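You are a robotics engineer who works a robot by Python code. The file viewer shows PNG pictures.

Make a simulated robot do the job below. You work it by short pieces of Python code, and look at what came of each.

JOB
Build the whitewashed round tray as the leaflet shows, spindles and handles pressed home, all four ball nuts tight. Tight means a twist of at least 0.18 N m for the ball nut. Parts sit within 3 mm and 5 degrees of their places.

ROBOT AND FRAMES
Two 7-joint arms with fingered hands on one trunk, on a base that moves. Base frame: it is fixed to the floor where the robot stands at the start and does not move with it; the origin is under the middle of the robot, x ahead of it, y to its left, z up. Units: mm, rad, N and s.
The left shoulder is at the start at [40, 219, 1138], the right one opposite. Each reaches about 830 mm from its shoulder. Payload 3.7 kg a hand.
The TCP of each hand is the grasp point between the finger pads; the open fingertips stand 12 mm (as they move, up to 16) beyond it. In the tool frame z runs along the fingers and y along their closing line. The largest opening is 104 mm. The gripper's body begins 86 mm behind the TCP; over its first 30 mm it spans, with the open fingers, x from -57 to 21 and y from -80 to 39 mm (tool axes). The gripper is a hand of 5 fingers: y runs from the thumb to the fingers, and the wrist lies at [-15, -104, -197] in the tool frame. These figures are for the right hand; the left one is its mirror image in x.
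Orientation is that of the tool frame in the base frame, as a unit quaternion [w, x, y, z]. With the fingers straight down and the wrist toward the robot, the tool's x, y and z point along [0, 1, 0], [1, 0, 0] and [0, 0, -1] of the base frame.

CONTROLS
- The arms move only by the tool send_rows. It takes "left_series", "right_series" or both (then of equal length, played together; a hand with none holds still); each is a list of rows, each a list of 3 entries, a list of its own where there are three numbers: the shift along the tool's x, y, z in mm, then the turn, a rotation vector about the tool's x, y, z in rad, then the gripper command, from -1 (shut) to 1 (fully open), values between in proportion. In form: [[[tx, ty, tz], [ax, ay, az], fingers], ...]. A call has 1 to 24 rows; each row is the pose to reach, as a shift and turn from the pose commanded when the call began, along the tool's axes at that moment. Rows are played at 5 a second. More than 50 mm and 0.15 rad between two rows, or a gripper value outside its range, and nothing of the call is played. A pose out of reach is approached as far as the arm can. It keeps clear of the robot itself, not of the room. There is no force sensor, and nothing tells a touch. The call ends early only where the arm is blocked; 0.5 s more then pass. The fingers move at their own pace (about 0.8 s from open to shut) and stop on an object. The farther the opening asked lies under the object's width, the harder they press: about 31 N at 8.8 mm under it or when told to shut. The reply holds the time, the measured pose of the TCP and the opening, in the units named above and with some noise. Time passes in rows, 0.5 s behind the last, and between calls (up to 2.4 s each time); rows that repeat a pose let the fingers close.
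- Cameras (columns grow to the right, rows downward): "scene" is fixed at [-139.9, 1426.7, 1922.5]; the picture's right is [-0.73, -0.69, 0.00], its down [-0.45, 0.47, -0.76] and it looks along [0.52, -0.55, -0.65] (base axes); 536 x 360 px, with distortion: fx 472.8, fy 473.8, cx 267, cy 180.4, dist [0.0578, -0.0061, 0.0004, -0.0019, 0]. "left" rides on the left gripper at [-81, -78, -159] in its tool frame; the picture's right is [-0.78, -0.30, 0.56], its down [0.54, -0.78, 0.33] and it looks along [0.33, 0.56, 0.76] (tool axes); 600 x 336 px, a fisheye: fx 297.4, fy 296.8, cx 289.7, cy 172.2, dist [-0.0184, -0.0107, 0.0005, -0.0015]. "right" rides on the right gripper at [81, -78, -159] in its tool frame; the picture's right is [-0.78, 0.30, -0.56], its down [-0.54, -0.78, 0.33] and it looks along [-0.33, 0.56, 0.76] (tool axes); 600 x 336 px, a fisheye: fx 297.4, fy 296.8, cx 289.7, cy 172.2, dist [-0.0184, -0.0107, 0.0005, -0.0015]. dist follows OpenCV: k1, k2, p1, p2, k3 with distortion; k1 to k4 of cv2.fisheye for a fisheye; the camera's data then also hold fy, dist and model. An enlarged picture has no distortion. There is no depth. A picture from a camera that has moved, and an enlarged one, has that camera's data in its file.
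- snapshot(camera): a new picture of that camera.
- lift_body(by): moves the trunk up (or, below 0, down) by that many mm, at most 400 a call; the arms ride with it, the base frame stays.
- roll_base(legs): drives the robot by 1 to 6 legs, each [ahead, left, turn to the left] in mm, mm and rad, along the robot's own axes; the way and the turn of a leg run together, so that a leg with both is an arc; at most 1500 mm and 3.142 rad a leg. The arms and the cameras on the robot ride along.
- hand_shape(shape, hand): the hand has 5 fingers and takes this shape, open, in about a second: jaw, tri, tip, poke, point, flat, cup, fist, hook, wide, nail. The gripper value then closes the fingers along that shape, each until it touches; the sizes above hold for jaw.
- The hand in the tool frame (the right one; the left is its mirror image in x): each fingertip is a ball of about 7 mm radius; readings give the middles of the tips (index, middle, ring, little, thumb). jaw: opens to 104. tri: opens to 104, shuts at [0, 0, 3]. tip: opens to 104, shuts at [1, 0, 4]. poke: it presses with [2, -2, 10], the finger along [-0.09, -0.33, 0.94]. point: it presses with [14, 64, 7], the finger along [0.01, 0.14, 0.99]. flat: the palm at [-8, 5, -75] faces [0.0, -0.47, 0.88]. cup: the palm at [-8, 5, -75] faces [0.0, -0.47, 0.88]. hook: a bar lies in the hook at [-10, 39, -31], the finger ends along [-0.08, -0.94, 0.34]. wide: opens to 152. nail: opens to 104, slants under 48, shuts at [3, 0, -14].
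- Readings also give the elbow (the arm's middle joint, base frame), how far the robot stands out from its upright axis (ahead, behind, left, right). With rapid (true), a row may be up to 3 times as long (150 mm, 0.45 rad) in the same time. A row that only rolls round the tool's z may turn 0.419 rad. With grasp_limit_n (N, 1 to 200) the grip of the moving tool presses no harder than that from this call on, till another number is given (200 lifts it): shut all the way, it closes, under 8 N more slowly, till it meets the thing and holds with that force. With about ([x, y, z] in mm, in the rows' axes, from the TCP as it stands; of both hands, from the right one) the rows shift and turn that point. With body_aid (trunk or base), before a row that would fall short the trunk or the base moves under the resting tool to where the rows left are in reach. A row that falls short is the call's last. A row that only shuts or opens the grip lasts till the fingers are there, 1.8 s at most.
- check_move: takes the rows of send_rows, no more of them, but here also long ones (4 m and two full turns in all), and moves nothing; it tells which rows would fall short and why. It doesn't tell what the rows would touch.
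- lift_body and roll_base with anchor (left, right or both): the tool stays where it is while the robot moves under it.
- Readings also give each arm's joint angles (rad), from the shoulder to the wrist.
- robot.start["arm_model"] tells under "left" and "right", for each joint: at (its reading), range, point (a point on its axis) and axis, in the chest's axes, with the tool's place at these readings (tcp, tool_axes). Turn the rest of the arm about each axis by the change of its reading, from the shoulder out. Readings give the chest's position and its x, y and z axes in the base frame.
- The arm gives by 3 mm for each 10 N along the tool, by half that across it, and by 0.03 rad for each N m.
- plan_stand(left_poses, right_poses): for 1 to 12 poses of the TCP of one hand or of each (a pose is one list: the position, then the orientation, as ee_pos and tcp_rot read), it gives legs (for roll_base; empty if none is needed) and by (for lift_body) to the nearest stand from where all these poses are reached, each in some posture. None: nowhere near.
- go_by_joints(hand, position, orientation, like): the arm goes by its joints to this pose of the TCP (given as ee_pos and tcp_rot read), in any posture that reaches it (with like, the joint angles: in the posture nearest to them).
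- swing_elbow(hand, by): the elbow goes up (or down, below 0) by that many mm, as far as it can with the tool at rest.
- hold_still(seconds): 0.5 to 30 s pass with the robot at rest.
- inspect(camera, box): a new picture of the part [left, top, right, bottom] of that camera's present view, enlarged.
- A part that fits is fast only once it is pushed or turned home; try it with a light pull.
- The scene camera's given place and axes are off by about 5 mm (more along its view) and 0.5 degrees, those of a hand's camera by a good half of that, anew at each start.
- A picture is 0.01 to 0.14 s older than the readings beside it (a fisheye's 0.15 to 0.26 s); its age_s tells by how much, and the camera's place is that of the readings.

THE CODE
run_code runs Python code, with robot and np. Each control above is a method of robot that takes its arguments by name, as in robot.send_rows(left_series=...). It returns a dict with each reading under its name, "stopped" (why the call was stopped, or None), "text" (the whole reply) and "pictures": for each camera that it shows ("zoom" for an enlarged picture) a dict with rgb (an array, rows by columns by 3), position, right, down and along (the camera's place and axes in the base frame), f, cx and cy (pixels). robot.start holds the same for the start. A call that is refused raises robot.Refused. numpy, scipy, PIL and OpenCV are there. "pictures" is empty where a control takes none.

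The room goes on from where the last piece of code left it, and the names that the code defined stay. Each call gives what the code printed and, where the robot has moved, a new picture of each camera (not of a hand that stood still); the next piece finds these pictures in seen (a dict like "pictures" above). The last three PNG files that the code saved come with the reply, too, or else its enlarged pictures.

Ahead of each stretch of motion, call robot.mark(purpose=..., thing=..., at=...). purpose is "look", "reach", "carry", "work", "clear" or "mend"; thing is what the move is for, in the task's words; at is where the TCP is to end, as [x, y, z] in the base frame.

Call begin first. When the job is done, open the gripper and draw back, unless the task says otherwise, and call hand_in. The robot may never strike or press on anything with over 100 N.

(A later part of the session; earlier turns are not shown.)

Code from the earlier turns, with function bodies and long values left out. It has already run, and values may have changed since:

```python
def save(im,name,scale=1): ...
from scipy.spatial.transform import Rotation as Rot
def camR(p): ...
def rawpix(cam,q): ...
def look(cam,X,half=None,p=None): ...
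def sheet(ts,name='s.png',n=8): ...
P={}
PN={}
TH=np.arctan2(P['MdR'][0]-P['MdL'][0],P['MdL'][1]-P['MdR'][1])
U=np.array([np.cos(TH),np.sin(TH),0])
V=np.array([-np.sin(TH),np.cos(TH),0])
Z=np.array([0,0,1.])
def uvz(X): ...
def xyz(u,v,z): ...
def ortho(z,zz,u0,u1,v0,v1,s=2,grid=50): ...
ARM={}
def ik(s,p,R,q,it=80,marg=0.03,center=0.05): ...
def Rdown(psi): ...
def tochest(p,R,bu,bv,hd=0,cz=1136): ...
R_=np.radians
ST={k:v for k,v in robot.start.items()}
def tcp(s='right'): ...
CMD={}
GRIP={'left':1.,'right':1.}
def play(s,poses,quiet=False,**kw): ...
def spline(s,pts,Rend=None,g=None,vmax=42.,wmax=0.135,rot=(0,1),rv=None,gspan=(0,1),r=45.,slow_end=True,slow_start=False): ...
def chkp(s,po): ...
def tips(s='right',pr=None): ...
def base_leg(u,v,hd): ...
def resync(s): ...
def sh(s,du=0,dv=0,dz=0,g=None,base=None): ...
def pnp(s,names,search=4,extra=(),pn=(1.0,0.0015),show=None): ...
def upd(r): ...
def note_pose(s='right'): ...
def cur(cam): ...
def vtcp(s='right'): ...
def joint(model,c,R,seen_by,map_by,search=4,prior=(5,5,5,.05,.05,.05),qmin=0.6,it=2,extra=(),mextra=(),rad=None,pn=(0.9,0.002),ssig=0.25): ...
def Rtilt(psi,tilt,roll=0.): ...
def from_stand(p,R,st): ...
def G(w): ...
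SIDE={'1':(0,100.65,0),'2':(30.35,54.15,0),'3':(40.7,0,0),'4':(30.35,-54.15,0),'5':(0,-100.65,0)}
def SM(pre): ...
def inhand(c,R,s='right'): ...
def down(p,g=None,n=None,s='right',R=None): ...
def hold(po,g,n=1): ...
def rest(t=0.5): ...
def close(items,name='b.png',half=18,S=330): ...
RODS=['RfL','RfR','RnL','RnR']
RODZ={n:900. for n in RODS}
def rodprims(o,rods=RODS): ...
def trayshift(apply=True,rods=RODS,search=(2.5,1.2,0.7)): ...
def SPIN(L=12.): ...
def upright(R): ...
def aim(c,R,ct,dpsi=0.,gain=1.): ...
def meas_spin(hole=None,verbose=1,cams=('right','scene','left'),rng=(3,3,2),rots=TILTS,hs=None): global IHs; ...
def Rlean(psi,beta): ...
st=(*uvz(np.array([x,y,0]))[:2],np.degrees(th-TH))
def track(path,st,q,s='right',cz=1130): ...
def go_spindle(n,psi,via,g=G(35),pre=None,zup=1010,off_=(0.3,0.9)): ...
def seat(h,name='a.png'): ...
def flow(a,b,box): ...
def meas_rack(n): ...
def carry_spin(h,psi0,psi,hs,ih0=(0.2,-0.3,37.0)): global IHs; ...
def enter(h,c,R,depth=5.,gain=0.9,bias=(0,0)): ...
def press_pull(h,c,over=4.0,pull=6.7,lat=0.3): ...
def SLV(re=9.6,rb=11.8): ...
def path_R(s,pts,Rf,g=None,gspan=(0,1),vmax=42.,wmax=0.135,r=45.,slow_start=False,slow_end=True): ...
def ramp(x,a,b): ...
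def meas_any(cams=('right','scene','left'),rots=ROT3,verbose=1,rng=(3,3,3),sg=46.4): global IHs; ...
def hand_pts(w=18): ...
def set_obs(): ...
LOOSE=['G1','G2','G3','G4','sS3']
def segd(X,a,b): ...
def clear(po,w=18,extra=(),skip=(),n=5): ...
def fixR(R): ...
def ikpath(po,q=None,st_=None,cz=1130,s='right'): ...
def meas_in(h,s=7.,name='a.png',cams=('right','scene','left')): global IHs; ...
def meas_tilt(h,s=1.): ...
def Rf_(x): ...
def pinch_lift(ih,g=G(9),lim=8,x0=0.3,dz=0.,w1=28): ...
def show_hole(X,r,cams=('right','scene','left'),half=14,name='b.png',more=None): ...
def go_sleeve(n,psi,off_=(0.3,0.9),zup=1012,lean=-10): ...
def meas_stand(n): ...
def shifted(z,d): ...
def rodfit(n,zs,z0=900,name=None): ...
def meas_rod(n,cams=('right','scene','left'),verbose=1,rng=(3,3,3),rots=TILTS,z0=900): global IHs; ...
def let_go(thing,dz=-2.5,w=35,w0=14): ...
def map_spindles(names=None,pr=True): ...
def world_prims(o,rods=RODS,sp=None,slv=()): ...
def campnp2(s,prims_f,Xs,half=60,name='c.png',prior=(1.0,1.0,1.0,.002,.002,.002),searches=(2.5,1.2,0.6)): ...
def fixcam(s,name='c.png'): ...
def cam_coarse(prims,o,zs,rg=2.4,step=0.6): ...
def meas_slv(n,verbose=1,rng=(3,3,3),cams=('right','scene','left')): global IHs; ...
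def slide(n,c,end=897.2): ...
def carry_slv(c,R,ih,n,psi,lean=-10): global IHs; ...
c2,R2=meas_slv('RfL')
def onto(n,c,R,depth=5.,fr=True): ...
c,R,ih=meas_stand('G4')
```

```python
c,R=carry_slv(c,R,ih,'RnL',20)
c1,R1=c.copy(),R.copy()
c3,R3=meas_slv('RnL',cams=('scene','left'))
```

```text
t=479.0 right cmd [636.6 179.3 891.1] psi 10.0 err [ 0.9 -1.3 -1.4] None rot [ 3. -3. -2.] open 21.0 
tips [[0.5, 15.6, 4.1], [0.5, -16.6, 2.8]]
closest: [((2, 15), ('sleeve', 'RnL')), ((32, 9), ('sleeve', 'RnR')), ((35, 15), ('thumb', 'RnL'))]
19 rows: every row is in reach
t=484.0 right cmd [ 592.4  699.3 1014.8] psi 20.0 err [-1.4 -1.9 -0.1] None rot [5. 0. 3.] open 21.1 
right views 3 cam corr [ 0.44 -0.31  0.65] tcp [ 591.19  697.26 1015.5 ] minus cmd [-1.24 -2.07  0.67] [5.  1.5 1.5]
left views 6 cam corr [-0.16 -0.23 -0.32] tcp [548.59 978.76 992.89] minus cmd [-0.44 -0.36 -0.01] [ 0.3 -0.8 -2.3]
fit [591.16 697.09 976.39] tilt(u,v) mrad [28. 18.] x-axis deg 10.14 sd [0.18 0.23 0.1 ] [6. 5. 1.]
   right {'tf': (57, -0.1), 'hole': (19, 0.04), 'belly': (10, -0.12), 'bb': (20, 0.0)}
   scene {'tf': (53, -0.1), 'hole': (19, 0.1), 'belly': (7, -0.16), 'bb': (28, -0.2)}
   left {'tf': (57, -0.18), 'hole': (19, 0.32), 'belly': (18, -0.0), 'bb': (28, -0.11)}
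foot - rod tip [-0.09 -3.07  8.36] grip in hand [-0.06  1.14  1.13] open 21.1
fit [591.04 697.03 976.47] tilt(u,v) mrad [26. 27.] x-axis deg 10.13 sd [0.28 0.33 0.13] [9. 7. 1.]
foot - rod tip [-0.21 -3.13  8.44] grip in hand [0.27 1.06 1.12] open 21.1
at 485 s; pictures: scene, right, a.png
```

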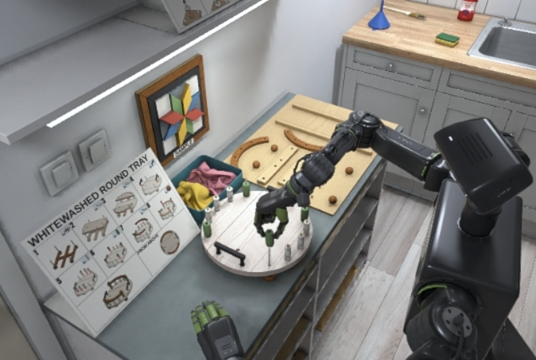

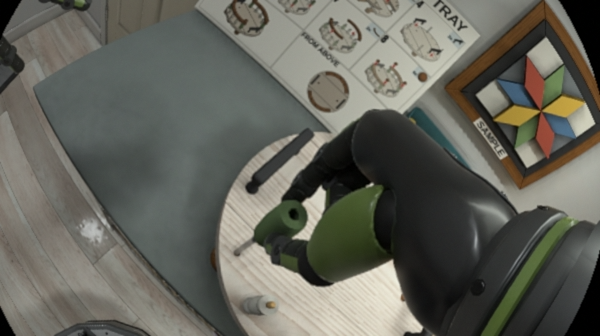

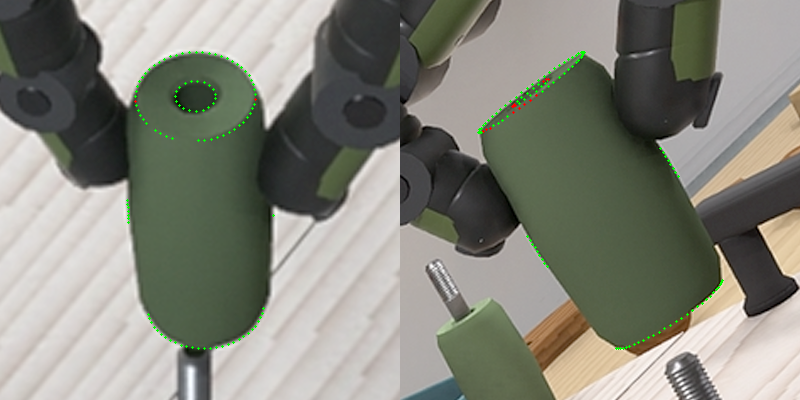

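```python
c,R=onto('RnL',c1,R1)
```

```text
t=485.6 right cmd [ 591.6  701.8 1001.5] psi 20.0 err [-1.2 -1.4  0.4] None rot [-0.  5.  3.] open 21.1 
right views 2 cam corr [ 1.07 -0.53  0.37] tcp [ 590.89  700.2  1001.4 ] minus cmd [-0.67 -1.57 -0.12] [ 0.2 10.   0.8]
left views 6 cam corr [-0.12 -0.31 -0.3 ] tcp [548.57 978.67 992.91] minus cmd [-0.45 -0.44  0.01] [ 0.3 -0.8 -2.3]
fit [591.44 700.18 962.55] tilt(u,v) mrad [ 7. 12.] x-axis deg 10.09 sd [0.18 0.22 0.1 ] [6. 5. 1.]
foot - rod tip [ 0.19  0.02 -5.48] grip in hand [-0.03  0.92  0.87] open 21.1
at 486 s; pictures: scene, right, a.png
```

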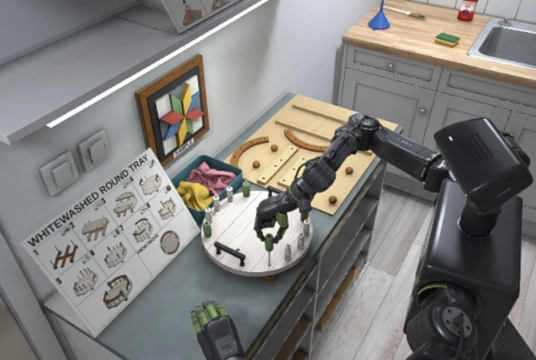

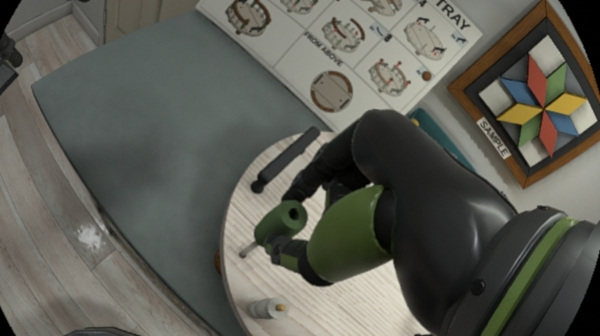

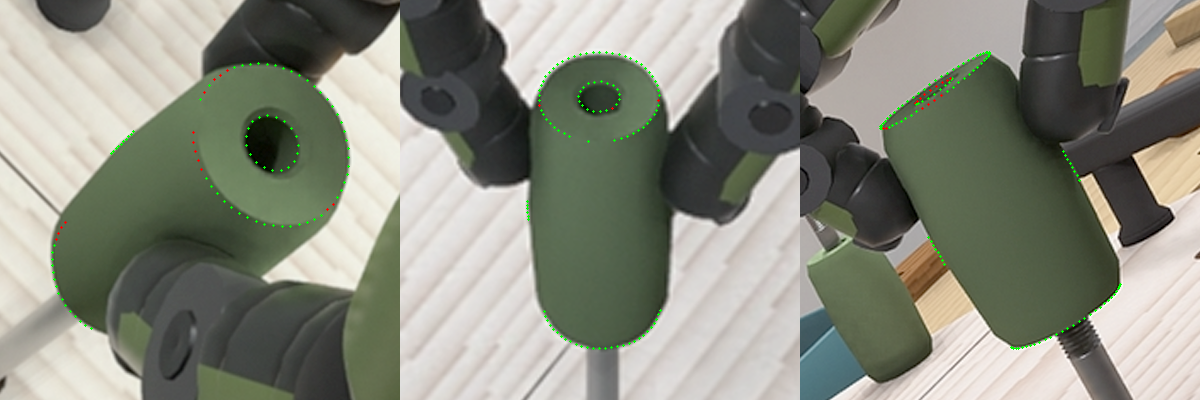

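```python
slide('RnL',c)
let_go('sleeve',dz=-1,w=38,w0=22); LOOSE.remove('G4'); set_obs(); rest()
z1=look('scene',xyz(830,200,860),half=260); save(z1['rgb'],'a.png',2)
print(SIDE)
for n in ['A1','A2','A3','A4','A5','E1','E2','E3','E4','E5','B1','B2','B3','B4']: print(n,uvz(P[n]).round(1))
```

```text
t=487.7 right cmd [591.5 701.8 936.2] psi 20.0 err [ 0.2 -0.8 -0.3] None rot [ 3. -1.  0.] open 21.1 
fit [592.15 700.75 898.19] tilt(u,v) mrad [-6.  8.] x-axis deg 10.10 sd [0.33 0.27 0.36] [7. 8. 1.]
foot - rod tip [  0.9    0.59 -69.84] grip in hand [0.43 0.25 0.3 ] open 21.1
{'1': (0, 100.65, 0), '2': (30.35, 54.15, 0), '3': (40.7, 0, 0), '4': (30.35, -54.15, 0), '5': (0, -100.65, 0)}
A1 [938.6 362.7 861.7]
A2 [968.6 316.2 861.7]
A3 [978.9 261.8 861.7]
A4 [968.1 207.6 861.7]
A5 [937.8 161.3 861.6]
E1 [883.7  75.7 861.4]
E2 [837.1 105.9 861.7]
E3 [782.7 115.7 861.7]
E4 [728.8 105.9 861.4]
E5 [682.3  75.7 861.4]
B1 [569.5 336.3 861.4]
B2 [584.7 170.7 861.6]
B3 [880.  311.6 861.7]
B4 [874.5 195.  862.7]
at 490 s; pictures: scene, right, b.png, a.png
```

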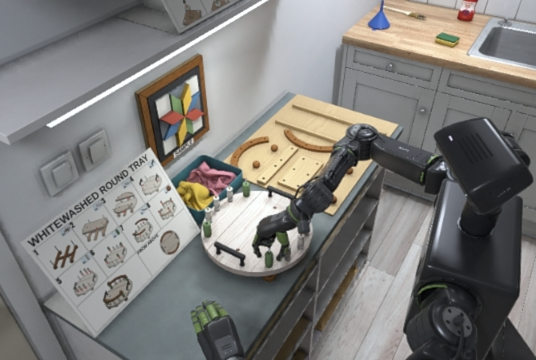

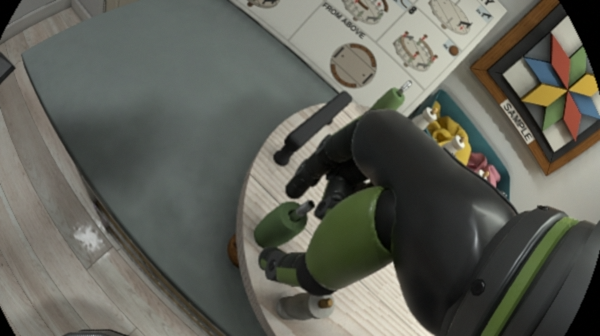

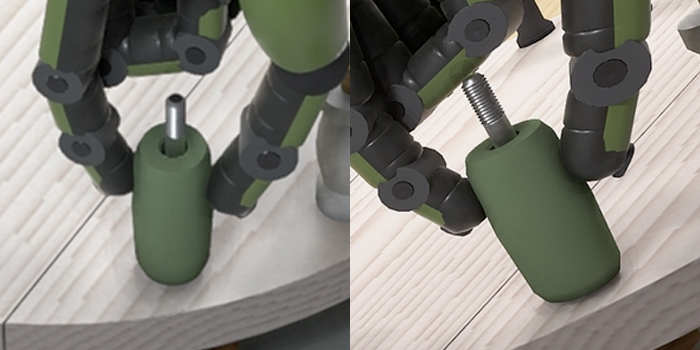

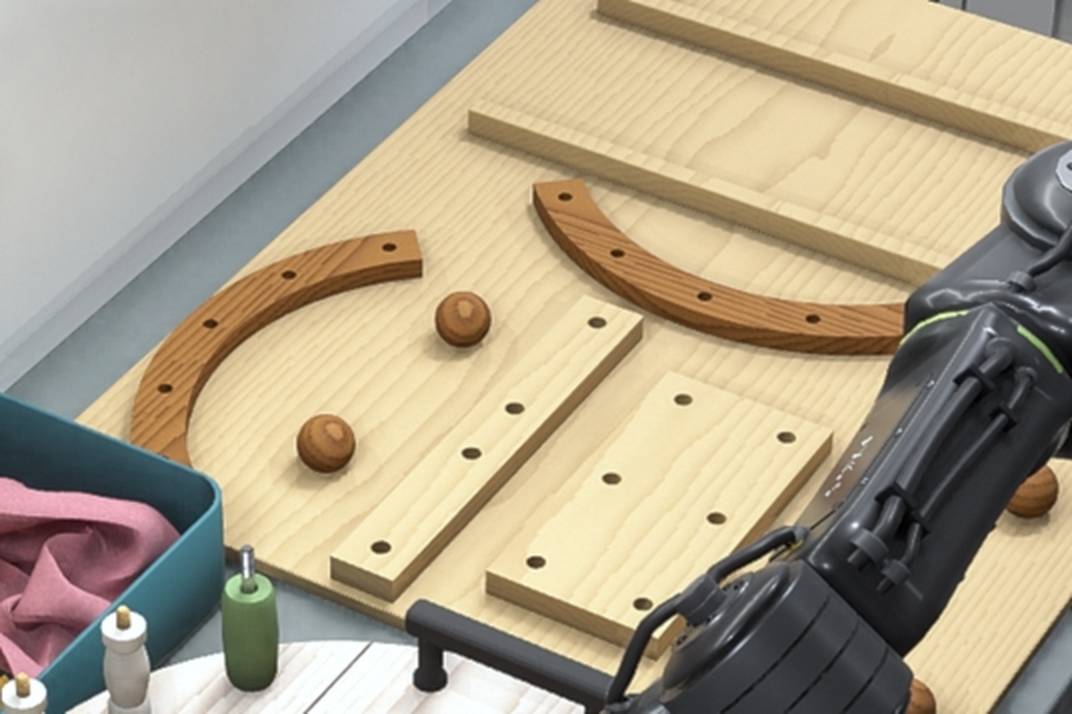

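```python
import time
t0=time.time()
qnow=np.array(ST['right_joint angles'])
def reach_psi(p,psi,stn,q=None,cz=1132):
    q=qnow.copy() if q is None else q
    q,e,_=ik('right',*tochest(p,Rdown(R_(20)),stn[0],stn[1],R_(stn[2]),cz),q,it=40)
    for s_ in np.linspace(20,psi,int(abs(psi-20)/35)+2)[1:]: q,e,_=ik('right',*tochest(p,Rdown(R_(s_)),stn[0],stn[1],R_(stn[2]),cz),q,it=30)
    a=ARM['right']; m=np.minimum(q-a['lo'],a['hi']-q); return round(e),round(float(m.min()),2),int(m.argmin())
def yawrange(p,stn,cz=1132,step=15):
    q,e,_=ik('right',*tochest(p,Rdown(R_(30)),stn[0],stn[1],R_(stn[2]),cz),qnow,it=60)
    if e>3: return (0,0)
    out=[]
    for sg in(-1,1):
        qq=q.copy(); last=30
        for d in range(step,300,step):
            qq,e,_=ik('right',*tochest(p,Rdown(R_(30+sg*d)),stn[0],stn[1],R_(stn[2]),cz),qq,it=25)
            if e>3: break
            last=30+sg*d
        out.append(last)
    return tuple(out)
for stn in [(232,385,30),(232,450,15),(232,450,30),(232,420,20),(232,500,15),(200,400,15)]:
    print(stn,'A',reach_psi(xyz(978,262,861),0,stn),reach_psi(xyz(840,598,957),0,stn),'B',reach_psi(xyz(783,116,861),90,stn),reach_psi(xyz(550,599,957),180,stn),'B alt',reach_psi(xyz(783,116,861),-90,stn),reach_psi(xyz(550,599,957),0,stn),
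      {n:yawrange(np.r_[P[n][:2],975],stn) for n in RODS})
print(time.time()-t0)
```

```text
(232, 385, 30) A (0, 0.92, 5) (0, 0.49, 5) B (0, 0.57, 4) (0, 0.39, 5) B alt (0, 0.05, 5) (0, 0.39, 1) {'RfL': (-15, 105), 'RfR': (-90, 165), 'RnL': (-30, 180), 'RnR': (-90, 285)}
(232, 450, 15) A (0, 0.98, 5) (0, 0.53, 1) B (0, 0.52, 5) (0, 0.34, 5) B alt (0, 0.15, 5) (0, 0.34, 1) {'RfL': (-15, 90), 'RfR': (-90, 150), 'RnL': (-15, 165), 'RnR': (-105, 270)}
(232, 450, 30) A (0, 1.0, 5) (0, 0.48, 5) B (0, 0.53, 4) (0, 0.42, 5) B alt (0, 0.15, 5) (0, 0.32, 3) {'RfL': (-45, 120), 'RfR': (-105, 165), 'RnL': (-75, 210), 'RnR': (0, 0)}
(232, 420, 20) A (0, 0.95, 5) (0, 0.54, 5) B (0, 0.66, 5) (0, 0.35, 5) B alt (0, 0.12, 5) (0, 0.33, 1) {'RfL': (-15, 90), 'RfR': (-75, 150), 'RnL': (-15, 165), 'RnR': (-90, 270)}
(232, 500, 15) A (0, 0.97, 3) (0, 0.56, 5) B (0, 0.43, 5) (0, 0.36, 5) B alt (0, 0.18, 5) (0, 0.31, 3) {'RfL': (-30, 105), 'RfR': (-90, 150), 'RnL': (-45, 195), 'RnR': (0, 0)}
(200, 400, 15) A (0, 0.67, 3) (0, 0.27, 1) B (0, 0.52, 5) (0, 0.25, 5) B alt (0, 0.18, 5) (0, 0.27, 1) {'RfL': (0, 0), 'RfR': (-60, 120), 'RnL': (0, 135), 'RnR': (-75, 225)}
15.01093339920044
at 490 s; pictures: none, as the robot has not moved
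```

```python
def yawrange(p,stn,cz=1132,step=15,pitch=0):
    best=(0,0)
    for ps0 in(45,120):
        q=qnow.copy()
        for s_ in([45] if ps0==45 else [45,80,120]): q,e,_=ik('right',*tochest(p,Rtilt(R_(s_),R_(pitch)),stn[0],stn[1],R_(stn[2]),cz),q,it=40)
        if e>3: continue
        out=[]
        for sg in(-1,1):
            qq=q.copy(); last=ps0
            for d in range(step,300,step):
                qq,e,_=ik('right',*tochest(p,Rtilt(R_(ps0+sg*d),R_(pitch)),stn[0],stn[1],R_(stn[2]),cz),qq,it=22)
                if e>3: break
                last=ps0+sg*d
            out.append(last)
        return tuple(out)
    return best
for stn in [(232,480,22),(232,520,25)]:
  for cz in(1132,1232,1300):
    print(stn,cz,'A',reach_psi(xyz(978,262,861),0,stn,cz=cz),reach_psi(xyz(840,598,957),0,stn,cz=cz),'B',reach_psi(xyz(783,116,861),90,stn,cz=cz),reach_psi(xyz(550,599,957),180,stn,cz=cz),
      {n:yawrange(np.r_[P[n][:2],975],stn,cz) for n in RODS})
print(robot.start['text'][:3000])
```

```text
(232, 480, 22) 1132 A (0, 1.01, 5) (0, 0.52, 5) B (0, 0.62, 5) (0, 0.39, 5) {'RfL': (-45, 120), 'RfR': (-105, 150), 'RnL': (-75, 195), 'RnR': (75, 285)}
(232, 480, 22) 1232 A (0, 0.98, 3) (0, 0.56, 5) B (0, 0.63, 5) (0, 0.47, 5) {'RfL': (-45, 120), 'RfR': (-105, 180), 'RnL': (-60, 225), 'RnR': (60, 285)}
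(232, 480, 22) 1300 A (0, 0.76, 3) (0, 0.63, 5) B (0, 0.55, 5) (0, 0.51, 5) {'RfL': (-30, 105), 'RfR': (-105, 180), 'RnL': (-60, 225), 'RnR': (-30, 285)}
(232, 520, 25) 1132 A (0, 1.06, 5) (0, 0.5, 5) B (0, 0.51, 4) (0, 0.41, 5) {'RfL': (-60, 135), 'RfR': (-105, 165), 'RnL': (-75, 225), 'RnR': (90, 285)}
(232, 520, 25) 1232 A (0, 1.01, 3) (0, 0.55, 5) B (0, 0.6, 4) (0, 0.5, 5) {'RfL': (-75, 135), 'RfR': (-105, 195), 'RnL': (-45, 270), 'RnR': (90, 285)}
(232, 520, 25) 1300 A (0, 0.8, 3) (0, 0.61, 5) B (0, 0.55, 3) (0, 0.54, 5) {'RfL': (-60, 120), 'RfR': (-105, 210), 'RnL': (-45, 270), 'RnR': (60, 300)}
clock: 0.0
left_ee_pos: [386.2, 447.1, 1095.7]
left_tcp_rot: [0.001, 0.707, 0.707, -0.001]
left_opening: 103.5
left_shape: jaw
left_fingertips: [[-5.5, 57.4, 2.4], [11.8, 59.0, 3.6], [27.5, 59.5, -0.1], [42.9, 57.2, -19.4], [-0.2, -58.6, 2.2]]
left_joint angles: [0.094, 1.463, 0.562, 1.957, 1.489, -1.613, 0.326]
left_elbow: [58.2, 536.5, 1118.0]
right_ee_pos: [425.1, 17.2, 1111.6]
right_tcp_rot: [0.0, 0.707, 0.707, -0.001]
right_opening: 103.6
right_shape: jaw
right_fingertips: [[6.5, 58.7, 3.0], [-10.2, 58.9, 3.6], [-28.1, 59.6, 0.4], [-43.2, 57.1, -18.9], [0.0, -59.0, 2.4]]
right_joint angles: [1.696, 0.201, -1.112, 1.871, 1.14, -2.011, 1.452]
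right_elbow: [351.3, -264.0, 1186.5]
trunk travel left (down, up): [-375.0, 96.0]
robot x, y, heading: [0.0, 1.3, 0.002]
stands out: [502.0, 360.0, 601.0, 327.0]
chest position: [1.9, 2.8, 1136.0]
chest axes: [[1.0, 0.0, -0.0013], [0.0, 1.0, -0.0021], [0.0013, 0.0021, 1.0]]
at 490 s; pictures: none, as the robot has not moved
```

```python
S3=(232,520,25)
def ride(X,stn):
    x,y,th=ST['robot x, y, heading']; Q=Rot.from_rotvec([0,0,TH+R_(stn[2])-th]).as_matrix(); return xyz(stn[0],stn[1],0)+Q@(X-np.array([x,y,0])),Q
pl=cur('left'); o,Q=ride(pl['position'],S3); Rl=Q@camR(pl)
for n in RODS+['pTN3','pTF3']:
    print(n,'now',rawpix('left',(P[n]-pl['position'])@camR(pl)).round(0),'after',rawpix('left',(P[n]-o)@Rl).round(0))
print(uvz(o).round(0),uvz(ride(tcp('left')[0],S3)[0]).round(0),uvz(ride(CMD['right'][0],S3)[0]).round(0),base_leg(*S3))
save(robot.snapshot(camera='left')['pictures']['left']['rgb'],'a.png',1.5)
```

```text
RfL now [369.  99.] after [415.  68.]
RfR now [423.  50.] after [476.  20.]
RnL now [458.  69.] after [498.  52.]
RnR now [499.  18.] after [550.  -2.]
pTN3 now [511.  45.] after [558.  32.]
pTF3 now [393.  85.] after [444.  54.]
[ 342.  957. 1067.] [523. 986. 992.] [644. 733. 935.] [64.70661602908952, -119.67543188596602, 0.2914314240215248]
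at 490 s; pictures: a.png
```

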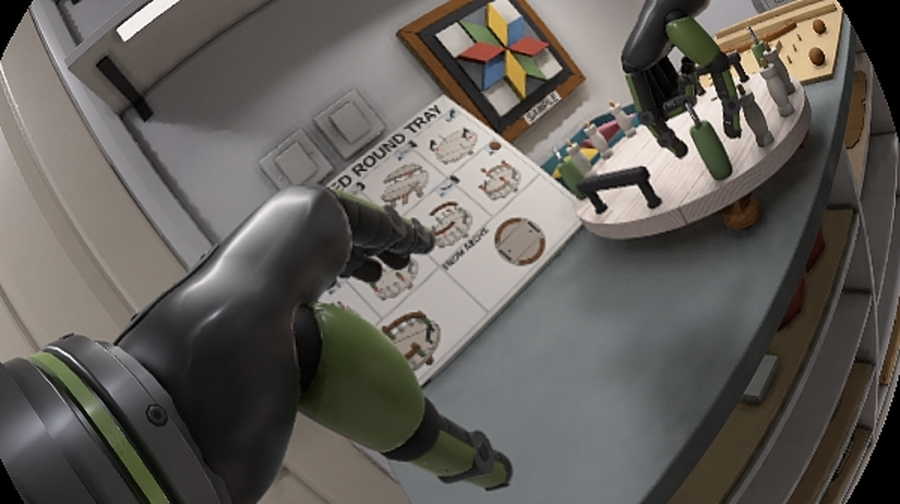

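```python
q=np.array(ST['left_joint angles']); pL,RL=tcp('left')
for f in np.linspace(0,1,6):
    s_=np.array(st)+(np.array(S3)-np.array(st))*f
    q,e,pts=ik('left',*tochest(pL,RL,s_[0],s_[1],R_(s_[2]),1131),q,it=30); a=ARM['left']; m=np.minimum(q-a['lo'],a['hi']-q); print(round(e),m.min().round(2),m.argmin(),q.round(2))
# right hand: rise and swing toward the rails' side before the base moves
p0=CMD['right'][0]
pa,Ra=from_stand(xyz(760,470,1020),Rdown(R_(15)),S3); print(uvz(pa).round(0),np.degrees(np.arctan2(Ra[:,1]@V,Ra[:,1]@U)))
```

```text
9 0.03 4 [ 1.71  1.62 -1.9   1.98  2.83 -0.37 -1.44]
26 0.03 4 [ 1.47  1.59 -1.66  1.94  2.83 -0.43 -1.5 ]
26 0.03 4 [ 1.08  1.56 -1.26  1.89  2.83 -0.51 -1.5 ]
0 0.11 4 [ 0.45  1.48 -0.57  1.84  2.75 -0.6  -1.38]
0 0.74 3 [ 0.24  0.97  0.1   1.77  2.01 -1.06 -0.9 ]
0 0.75 5 [ 0.34  0.81  0.15  1.7   1.9  -1.26 -0.88]
[ 627.  416. 1020.] -1.697790613920893
at 490 s; pictures: none, as the robot has not moved
```

```python
for stn in [(232,540,10),(232,570,12),(232,520,12),(232,540,16),(232,480,14),(232,440,18)]:
    o,Q=ride(pl['position'],stn); Rl=Q@camR(pl)
    print(stn,'view',[rawpix('left',(P[n]+10*Z-o)@Rl).round(0).tolist() for n in ['RnR','pTN3','RnL']],'A',reach_psi(xyz(978,262,861),0,stn),reach_psi(xyz(840,598,957),0,stn),'B',reach_psi(xyz(783,116,861),90,stn),reach_psi(xyz(550,599,957),180,stn),
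      {n:yawrange(np.r_[P[n][:2],975],stn) for n in RODS})
for d in(-10,-20,-30):
    Q=Rot.from_rotvec([0,0,R_(d)]).as_matrix(); oc=pl['position']; pn=oc+Q@(CMD['left'][0]-oc)
    po=[(oc+Rot.from_rotvec([0,0,R_(d)*f]).apply(CMD['left'][0]-oc),Rot.from_rotvec([0,0,R_(d)*f]).as_matrix()@CMD['left'][1],GRIP['left']) for f in np.linspace(0,1,5)[1:]]
    print(d,uvz(pn).round(0)); chkp('left',po)
```

```text
(232, 540, 10) view [[534.0, 7.0], [556.0, 41.0], [497.0, 69.0]] A (0, 0.78, 3) (0, 0.59, 5) B (0, 0.31, 5) (0, 0.34, 5) {'RfL': (-45, 105), 'RfR': (-105, 135), 'RnL': (-45, 195), 'RnR': (45, 270)}
(232, 570, 12) view [[539.0, -1.0], [559.0, 29.0], [506.0, 51.0]] A (0, 0.8, 3) (0, 0.58, 5) B (0, 0.24, 5) (0, 0.35, 5) {'RfL': (-60, 120), 'RfR': (-105, 150), 'RnL': (-75, 210), 'RnR': (60, 270)}
(232, 520, 12) view [[534.0, 8.0], [554.0, 44.0], [490.0, 74.0]] A (0, 0.87, 3) (0, 0.57, 5) B (0, 0.36, 5) (0, 0.35, 5) {'RfL': (-30, 105), 'RfR': (-90, 150), 'RnL': (-45, 195), 'RnR': (45, 270)}
(232, 540, 16) view [[540.0, -0.0], [556.0, 32.0], [497.0, 55.0]] A (0, 0.96, 3) (0, 0.55, 5) B (0, 0.35, 5) (0, 0.37, 5) {'RfL': (-60, 120), 'RfR': (-105, 150), 'RnL': (-75, 210), 'RnR': (75, 270)}
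(232, 480, 14) view [[530.0, 14.0], [547.0, 56.0], [472.0, 90.0]] A (0, 0.95, 3) (0, 0.56, 5) B (0, 0.45, 5) (0, 0.35, 5) {'RfL': (-15, 105), 'RfR': (-90, 150), 'RnL': (-30, 180), 'RnR': (-105, 270)}
(232, 440, 18) view [[526.0, 18.0], [536.0, 64.0], [451.0, 102.0]] A (0, 0.97, 5) (0, 0.55, 5) B (0, 0.59, 5) (0, 0.35, 5) {'RfL': (-15, 90), 'RfR': (-90, 150), 'RnL': (-15, 180), 'RnR': (-90, 270)}
-10 [542. 948. 993.]
4 rows: left hand would fall short: row 4 (row 4: joint 3, 5 at its end (1 is at the shoulder); short by 5.0 mm and 0.035 rad; another posture of the arm reaches the last pose; with body_aid the robot looks for a place from which the rows are in reach)
-20 [530. 918. 993.]
4 rows: left hand would fall short: row 2, 3, 4 (row 2: joint 3, 5 at its end (1 is at the shoulder); short by 5.0 mm and 0.035 rad; another posture of the arm reaches the last pose; with body_aid the robot looks for a place from which the rows are in reach)
-30 [513. 891. 993.]
4 rows: left hand would fall short: row 2, 3, 4 (row 2: joint 3, 5 at its end (1 is at the shoulder); short by 21.0 mm and 0.122 rad; another posture of the arm reaches the last pose; with body_aid the robot looks for a place from which the rows are in reach)
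at 490 s; pictures: scene
```

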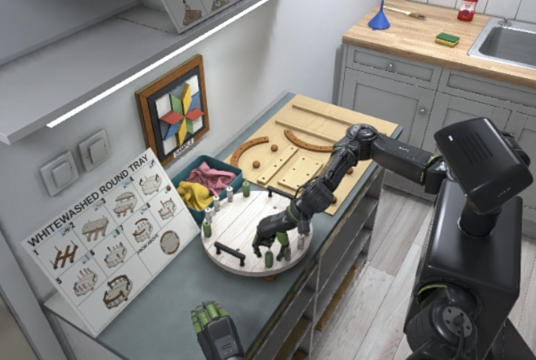

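```python
print(ST['clock'], uvz(CMD['right'][0]).round(1), ST['right_opening'], ST['right_shape'])
z1=look('scene',xyz(1000,240,860),half=170)
a=ortho(z1,842,920,1100,120,380,s=3,grid=20); b=ortho(z1,861.6,920,1100,120,380,s=3,grid=20)
save(np.hstack([a,b]),'a.png'); save(z1['rgb'],'b.png',1.6)
```

```text
490.0 [591.5 701.8 935.2] 38.9 tip
at 490 s; pictures: a.png, b.png
```

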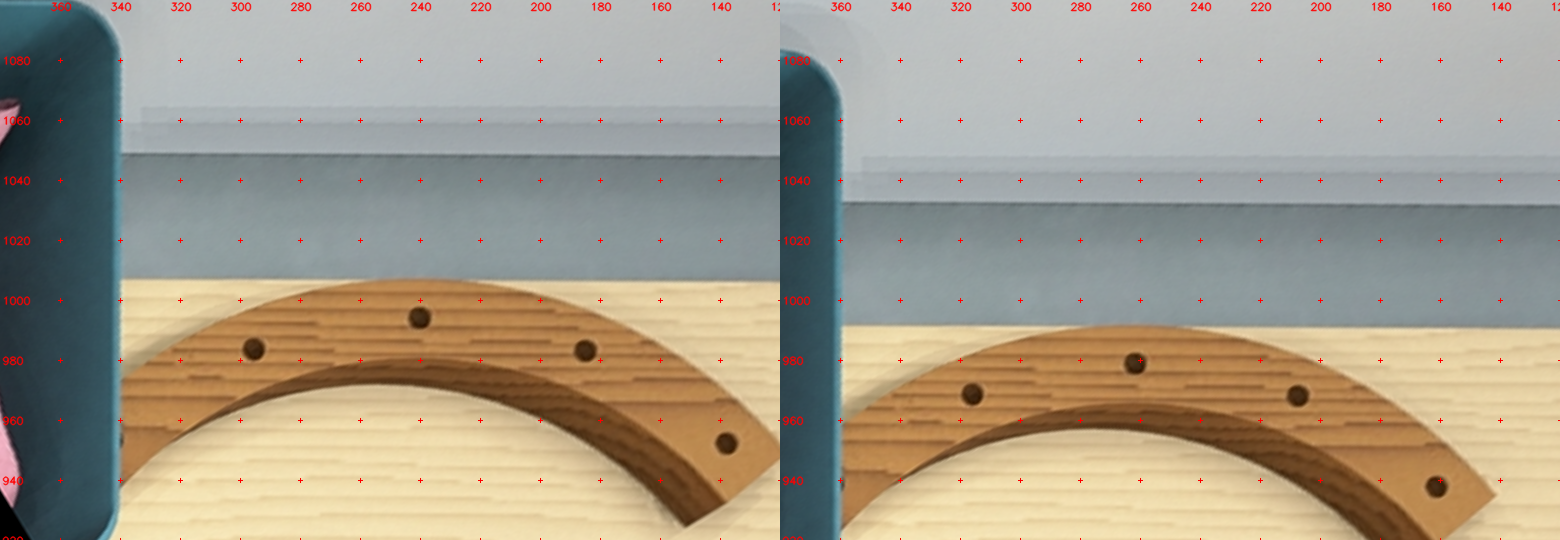

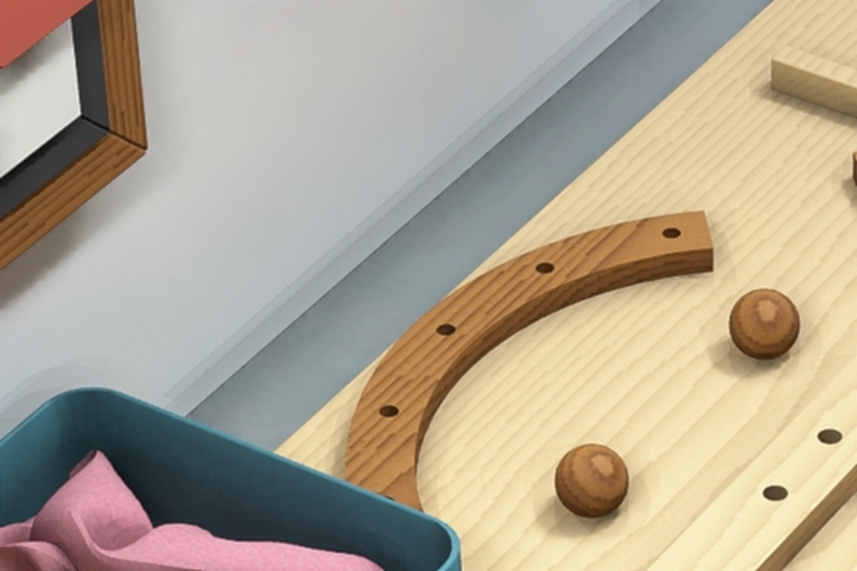

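```python
S3=(232,480,14)
pa,Ra=from_stand(xyz(780,440,1025),Rdown(R_(5)),S3)
robot.mark(purpose='clear',thing='sleeve',at=[float(x) for x in pa])
p0=CMD['right'][0]
po=spline('right',[np.r_[p0[:2],1015],pa],Rend=Ra,r=40,slow_start=True,rot=(0.3,1))
print(uvz(pa).round(0)); clear(po[2:],w=38); assert chkp('right',po); play('right',po)
robot.mark(purpose='reach',thing='arc rail',at=[float(x) for x in P['A3']])
r=upd(robot.hand_shape(shape='tri',hand='right')); GRIP['right']=1.0; print(ST['right_fingertips'],ST['right_opening'])
r=upd(robot.roll_base(legs=[[float(x) for x in base_leg(*S3)]])); print(r['stopped'],r['text'][:200])
rest()
x,y,th=ST['robot x, y, heading']; st=(*uvz(np.array([x,y,0]))[:2],np.degrees(th-TH)); print(st)
resync('right'); resync('left')
for n in RODS: RODZ[n]=947
fixcam('right'); fixcam('left',name='b.png')
```

```text
[ 677.  522. 1025.]
closest: [((15, 0), ('thumb', 'RnL')), ((18, 0), ('index', 'RnL')), ((36, 0), ('thumb', 'TN4')), ((36, 0), ('thumb', 'TN4p')), ((37, 0), ('mid', 'RnL'))]
10 rows: every row is in reach
t=492.4 right cmd [ 677.4  521.6 1025. ] psi -0.7 err [ 0.3 -2.4 -0.7] None rot [ 2.  1. -1.] open 38.9 
[[8.4, 58.1, 3.4], [-8.5, 55.7, 4.6], [-24.9, -6.4, -54.4], [-35.4, -8.0, -61.4], [-0.3, -59.5, 1.8]] 102.6
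None clock: 495.4
left_ee_pos: [410.6, 985.5, 992.3]
left_tcp_rot: [0.274, 0.752, 0.564, 0.204]
left_opening: 97.9
left_shape: jaw
left_fingertips: [[-6.5, 57.0, 3.1], [12.1, 59.4, 5.0], [28.7, 59.1, 1.6],
(np.float64(228.01631147365865), np.float64(476.2670067325129), np.float64(13.516125321769605))
right resync [ 780.2  436.6 1024.6] psi 4.93 z [   -2.1    -1.1 -1000. ]
left resync [606.1 880.4 992.6] psi -28.13 z [ 565.  -305.4 -766.5]
right views 3 cam corr [-1.03 -0.48  0.19] tcp [ 779.27  436.24 1024.81] minus cmd [-0.94 -0.36  0.18] [ 0.6 -0.4  0.3]
left views 6 cam corr [-0.62  0.34 -0.02] tcp [605.62 880.66 992.86] minus cmd [-0.5   0.3   0.27] [ 0.2 -1.6 -0.3]
at 496 s; pictures: scene, right, left, c.png, b.png
```

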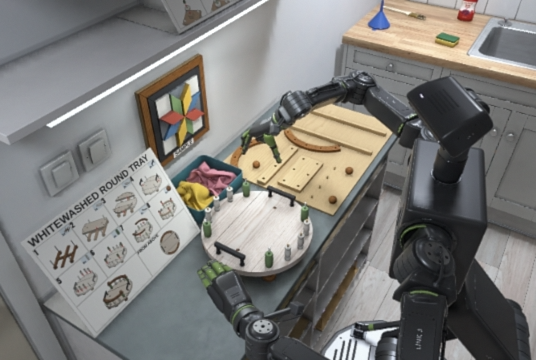

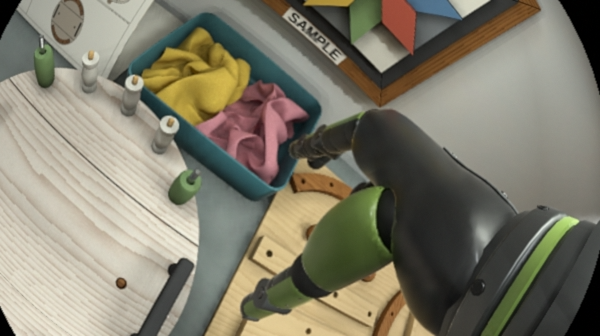

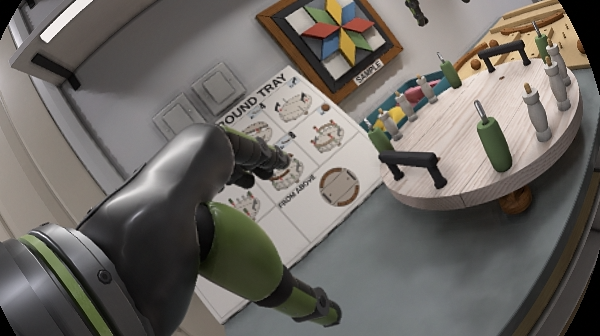

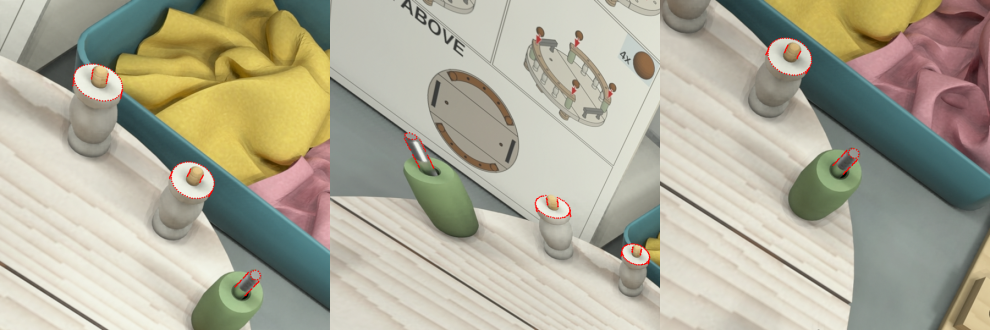

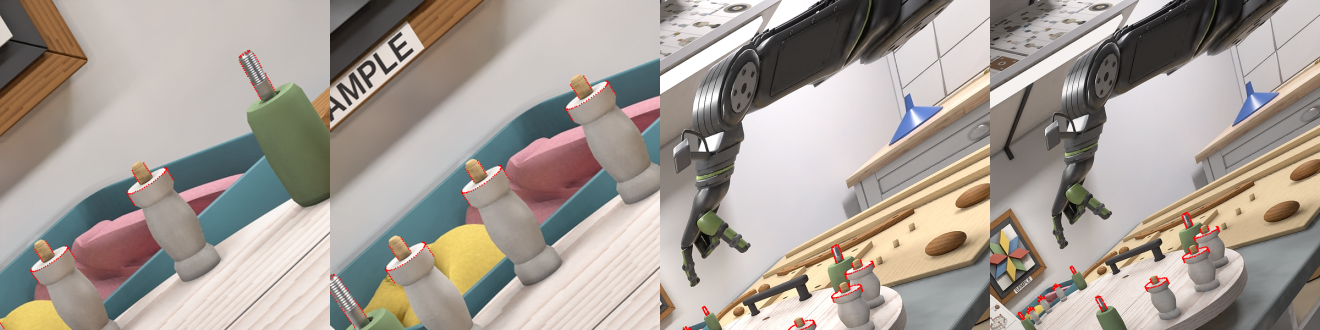

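```python
tgt=P['A3']+xyz(0.5,0.5,0); tgt[2]=884
po=spline('right',[xyz(880,330,990),np.r_[tgt[:2],940],tgt],Rend=Rdown(R_(-0.2)),g=G(40),gspan=(0,0.5),r=45,rot=(0,0.6))
print(np.array([uvz(p) for p,_,_ in po]).round(0).tolist()); assert chkp('right',po)
play('right',po); rest(); print(ST['right_fingertips'])
pnp('right',['A1','A2','A3'],show='a.png')
print([uvz(t).round(1) for t in tips()[[0,1,4]]])
close([('scene',P['A3']+25*Z),('right',P['A3']+10*Z)],half=60,S=500)
```

```text
[[808.0, 407.0, 1015.0], [835.0, 378.0, 1006.0], [862.0, 349.0, 996.0], [892.0, 323.0, 984.0], [923.0, 301.0, 969.0], [954.0, 280.0, 953.0], [976.0, 265.0, 925.0], [979.0, 262.0, 898.0], [979.0, 262.0, 884.0]]
9 rows: every row is in reach
t=498.6 right cmd [979.4 262.3 884. ] psi -0.2 err [-0.3 -0.2  0.2] None rot [ 6.  2. -0.] open 40.0 
[[9.3, 27.7, 3.4], [-8.2, 27.0, 3.9], [-24.9, -6.4, -54.4], [-36.6, -8.3, -62.0], [0.0, -27.8, 3.3]]
right pnp n=3 maxres 0.4 tcp [978.  262.6 883.7] minus cmd [-1.4  0.3 -0.3] [ 4.8  1.3 -1.5]
[array([1005.7,  271.8,  880.3]), array([1004.9,  254.3,  879.7]), array([950.1, 262.8, 880.4])]
at 499 s; pictures: scene, right, a.png, b.png
```

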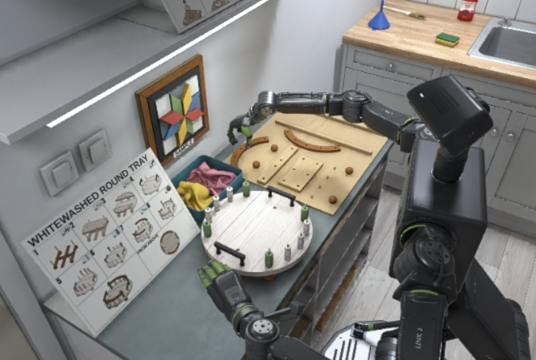

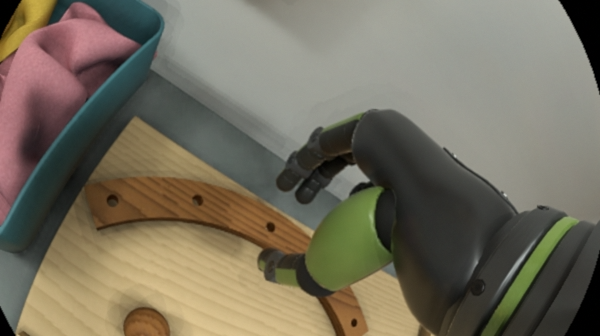

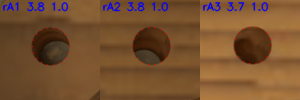

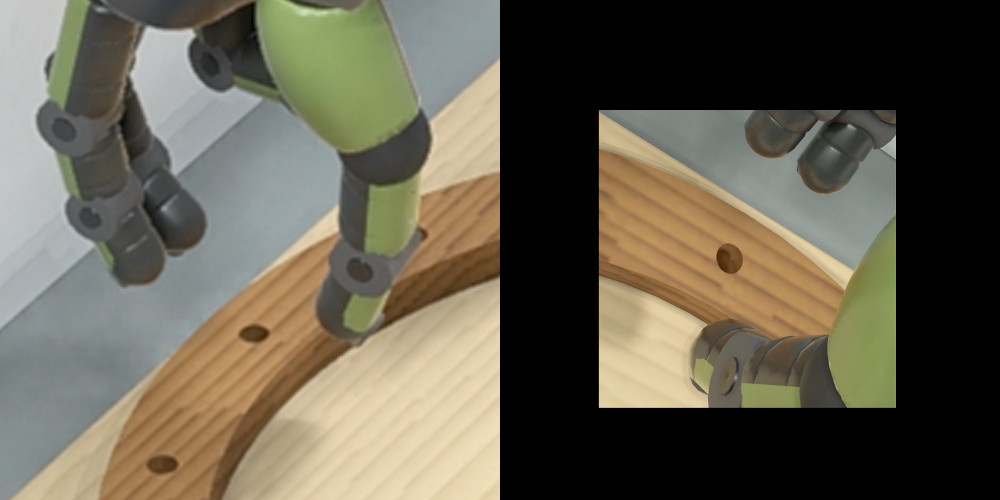

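```python
tgt=xyz(980.3,261.3,861.1)
po=down(tgt); po=hold(po,G(19.5),2)
play('right',po,grasp_limit_n=12); rest(); print(ST['right_fingertips'])
c0=(P['A1']+P['A5'])/2; a=P['A1']-P['A5']; a[2]=0; a/=np.linalg.norm(a); RA=np.array([np.cross(a,Z),a,Z]).T
c,R,ts=joint(SM('A'),c0,RA,{'right':['A1','A2','A3'],'scene':['A2','A4','A5']},{},prior=(1.5,1.5,0.2,.005,.005,.02))
sheet(ts,'a.png'); print('was',uvz(c0).round(2)); print([uvz(t).round(1) for t in tips()[[0,1,4]]])
close([('scene',P['A3']+10*Z),('right',P['A3']+5*Z)],half=40,S=500)
```

```text
t=501.5 right cmd [980.3 261.3 861.1] psi -0.2 err [-0.1 -1.1 -0.2] None rot [ 4.  1. -2.] open 24.5 
[[8.9, 18.7, 4.7], [-8.9, 18.1, 2.7], [-24.5, -4.6, -64.4], [-37.0, -5.5, -70.2], [0.7, -17.5, 2.2]]
part [940.1  262.96 861.62] rot mrad [ -3.7   0.9 -31.6] sd [0.4 0.4 0.2] [5. 5. 3.] res {'rA1': 0.6, 'rA2': 1.0, 'rA3': 0.4, 'sA2': 0.1}
  right tcp [978.9 261.3 861.1] minus cmd [-1.4  0.  -0. ] [ 6.  3. -1.]
was [938.21 261.96 861.66]
[array([997.6, 270.2, 856.4]), array([997. , 252.4, 858.3]), array([961.4, 262.1, 858.9])]
at 502 s; pictures: scene, right, a.png, b.png
```

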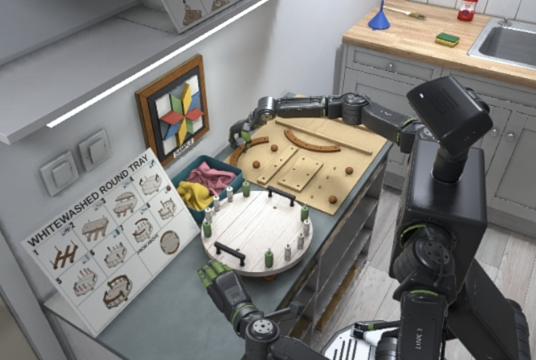

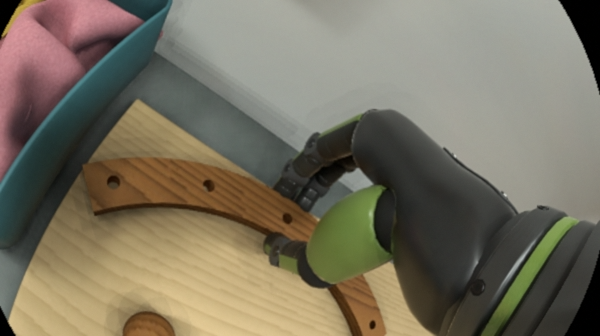

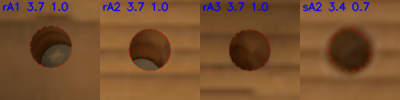

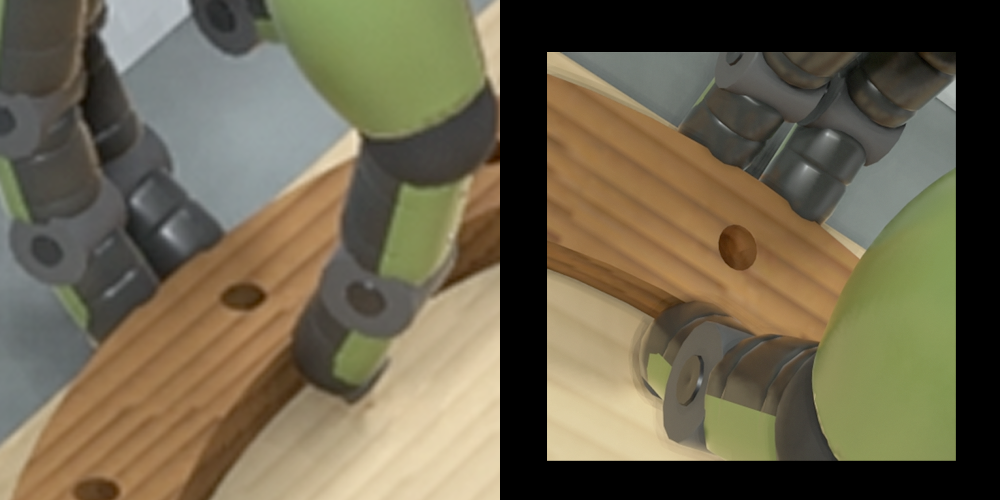

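```python
IHr=inhand(c,R)
robot.mark(purpose='carry',thing='arc rail',at=[float(x) for x in P['pTF3']+8*Z])
play('right',[sh('right',dz=d) for d in(4,12,26,45,60)]); rest()
def meas_rail(pre,right=('1','2','3','5'),scene=('1','2','3','4','5'),left=(),search=4,prior=(3,3,3,.04,.04,.03),name='a.png'):
    global IHr
    p,Rt=vtcp(); c0=p+Rt@IHr[0]; R0=Rt@IHr[1]; sb={'right':[pre+k for k in right],'scene':[pre+k for k in scene]}
    if left: sb['left']=[pre+k for k in left]
    c,R,ts=joint(SM(pre),c0,R0,sb,{},prior=prior,search=search,pn=PNS); sheet(ts,name,n=12); new=inhand(c,R)
    print('in hand',new[0].round(2),'change',(new[0]-IHr[0]).round(2),(Rot.from_matrix(new[1]@IHr[1].T).as_rotvec()*1000).round(0),np.array(ST['right_fingertips'])[[0,1,4]].tolist()); IHr=new; return c,R
PNS=(0.9,0.002)
c,R=meas_rail('A',search=6)
```

```text
t=503.3 right cmd [980.3 261.3 921.1] psi -0.2 err [-1.7 -0.4  0. ] None rot [ 6.  2. -0.] open 24.9 
part [940.33 262.31 921.47] rot mrad [  9.6   2.8 -21.6] sd [0.5 0.6 0.5] [3. 6. 2.] res {'rA1': 0.6, 'rA2': 1.8, 'rA3': 1.1, 'rA5': 0.1, 'sA1': 0.7, 'sA2': 0.4, 'sA3': 0.7}
  right tcp [979.1 261.2 920.9] minus cmd [-1.2 -0.1 -0.2] [ 5. -1. -1.]
in hand [  0.9  -38.78  -0.57] change [-0.56  0.03 -0.13] [  5.  14. -10.] [[8.9, 18.7, 4.7], [-8.9, 18.1, 2.7], [0.7, -17.5, 2.2]]
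at 504 s; pictures: scene, right, a.png
```

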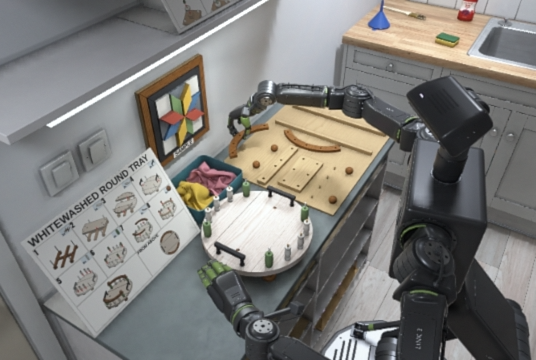

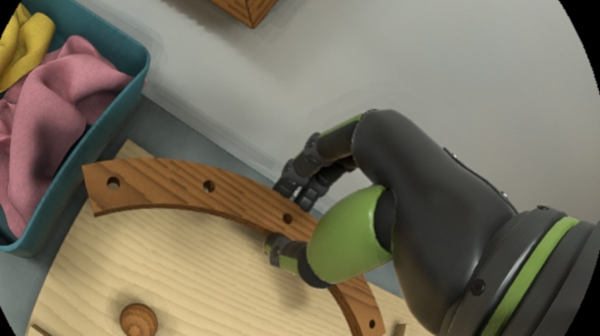

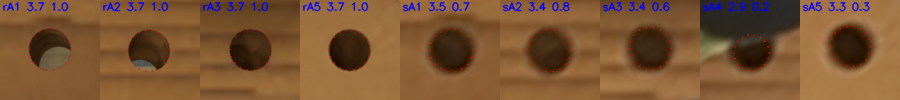

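```python
def railframe(n1,n5,z):
    c0=(P[n1]+P[n5])/2; a=P[n1]-P[n5]; a[2]=0; a/=np.linalg.norm(a); return np.r_[c0[:2],z],np.array([np.cross(a,Z),a,Z]).T
def aim6(c,R,ct,Rt_,gain=1.):
    p,Rc=CMD['right']; Q=Rot.from_rotvec(gain*Rot.from_matrix(Rt_@R.T).as_rotvec()).as_matrix(); return ct+Q@(p-c),Q@Rc
def offs(c,R,n1,n5,sp):
    for k,n in(('1',n1),('5',n5))+tuple(zip('234',['p'+h for h in sp])):
        X=c+R@(np.array(SIDE[k])+[0,0,-12.1]); print(n,uvz(X-P[n]).round(2),end='; ')
    print()
ct,Rt_=railframe('RfL','RfR',968+12.1+8)
pt,Rt=aim6(c,R,ct,Rt_)
po=spline('right',[xyz(940,275,1000),xyz(850,450,1015),np.r_[pt[:2],1018],pt],Rend=Rt,r=45,rot=(0.1,0.7))
ex=[(IHr[0]+IHr[1]@(np.array(SIDE[k])*1.08+[0,0,-6]),10,'rail') for k in SIDE]
clear(po,w=27,extra=ex); assert chkp('right',po)
play('right',po); rest(); fixcam('left',None); fixcam('right')
PNS=(0.9,0.002)
c,R=meas_rail('A')
offs(c,R,'RfL','RfR',['TF2','TF3','TF4'])
```

```text
closest: [((3, 11), ('rail', 'RfL')), ((4, 11), ('rail', 'RfR')), ((17, 11), ('rail', 'TF2p')), ((17, 11), ('rail', 'TF3p')), ((17, 11), ('rail', 'TF4p'))]
12 rows: every row is in reach
t=506.7 right cmd [839.  597.9 987.8] psi 0.7 err [-1.   0.2 -0.5] None rot [ 4.  3. -5.] open 24.9 
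left views 6 cam corr [-0.51  0.28  0.01] tcp [605.66 880.94 992.62] minus cmd [-0.46  0.58  0.03] [ 0.  -1.2 -0.1]
right views 4 cam corr [-0.   -0.03  0.31] tcp [837.61 598.89 987.58] minus cmd [-1.41  1.   -0.27] [ 1.3  3.5 -2.9]
part [798.99 598.83 988.17] rot mrad [-1.6  4.3  3.4] sd [0.5 0.5 0.6] [3. 6. 2.] res {'rA1': 0.5, 'rA2': 1.5, 'rA3': 1.0, 'rA5': 0.3, 'sA1': 0.4, 'sA2': 0.4, 'sA3': 0.1}
  right tcp [837.7 598.9 987.5] minus cmd [-1.3  1.  -0.4] [ 3.  3. -4.]
in hand [  0.29 -38.74  -0.69] change [-0.6   0.04 -0.12] [  0.   1. -13.] [[8.9, 18.7, 4.7], [-8.9, 18.1, 2.7], [0.7, -17.5, 2.2]]
RfL [-1.02  0.5   7.91]; RfR [0.83 0.6  8.29]; pTF2 [-1.28  1.62 30.31]; pTF3 [-0.87  1.84 30.35]; pTF4 [-0.2   1.94 30.48];
at 507 s; pictures: scene, right, c.png, a.png
```

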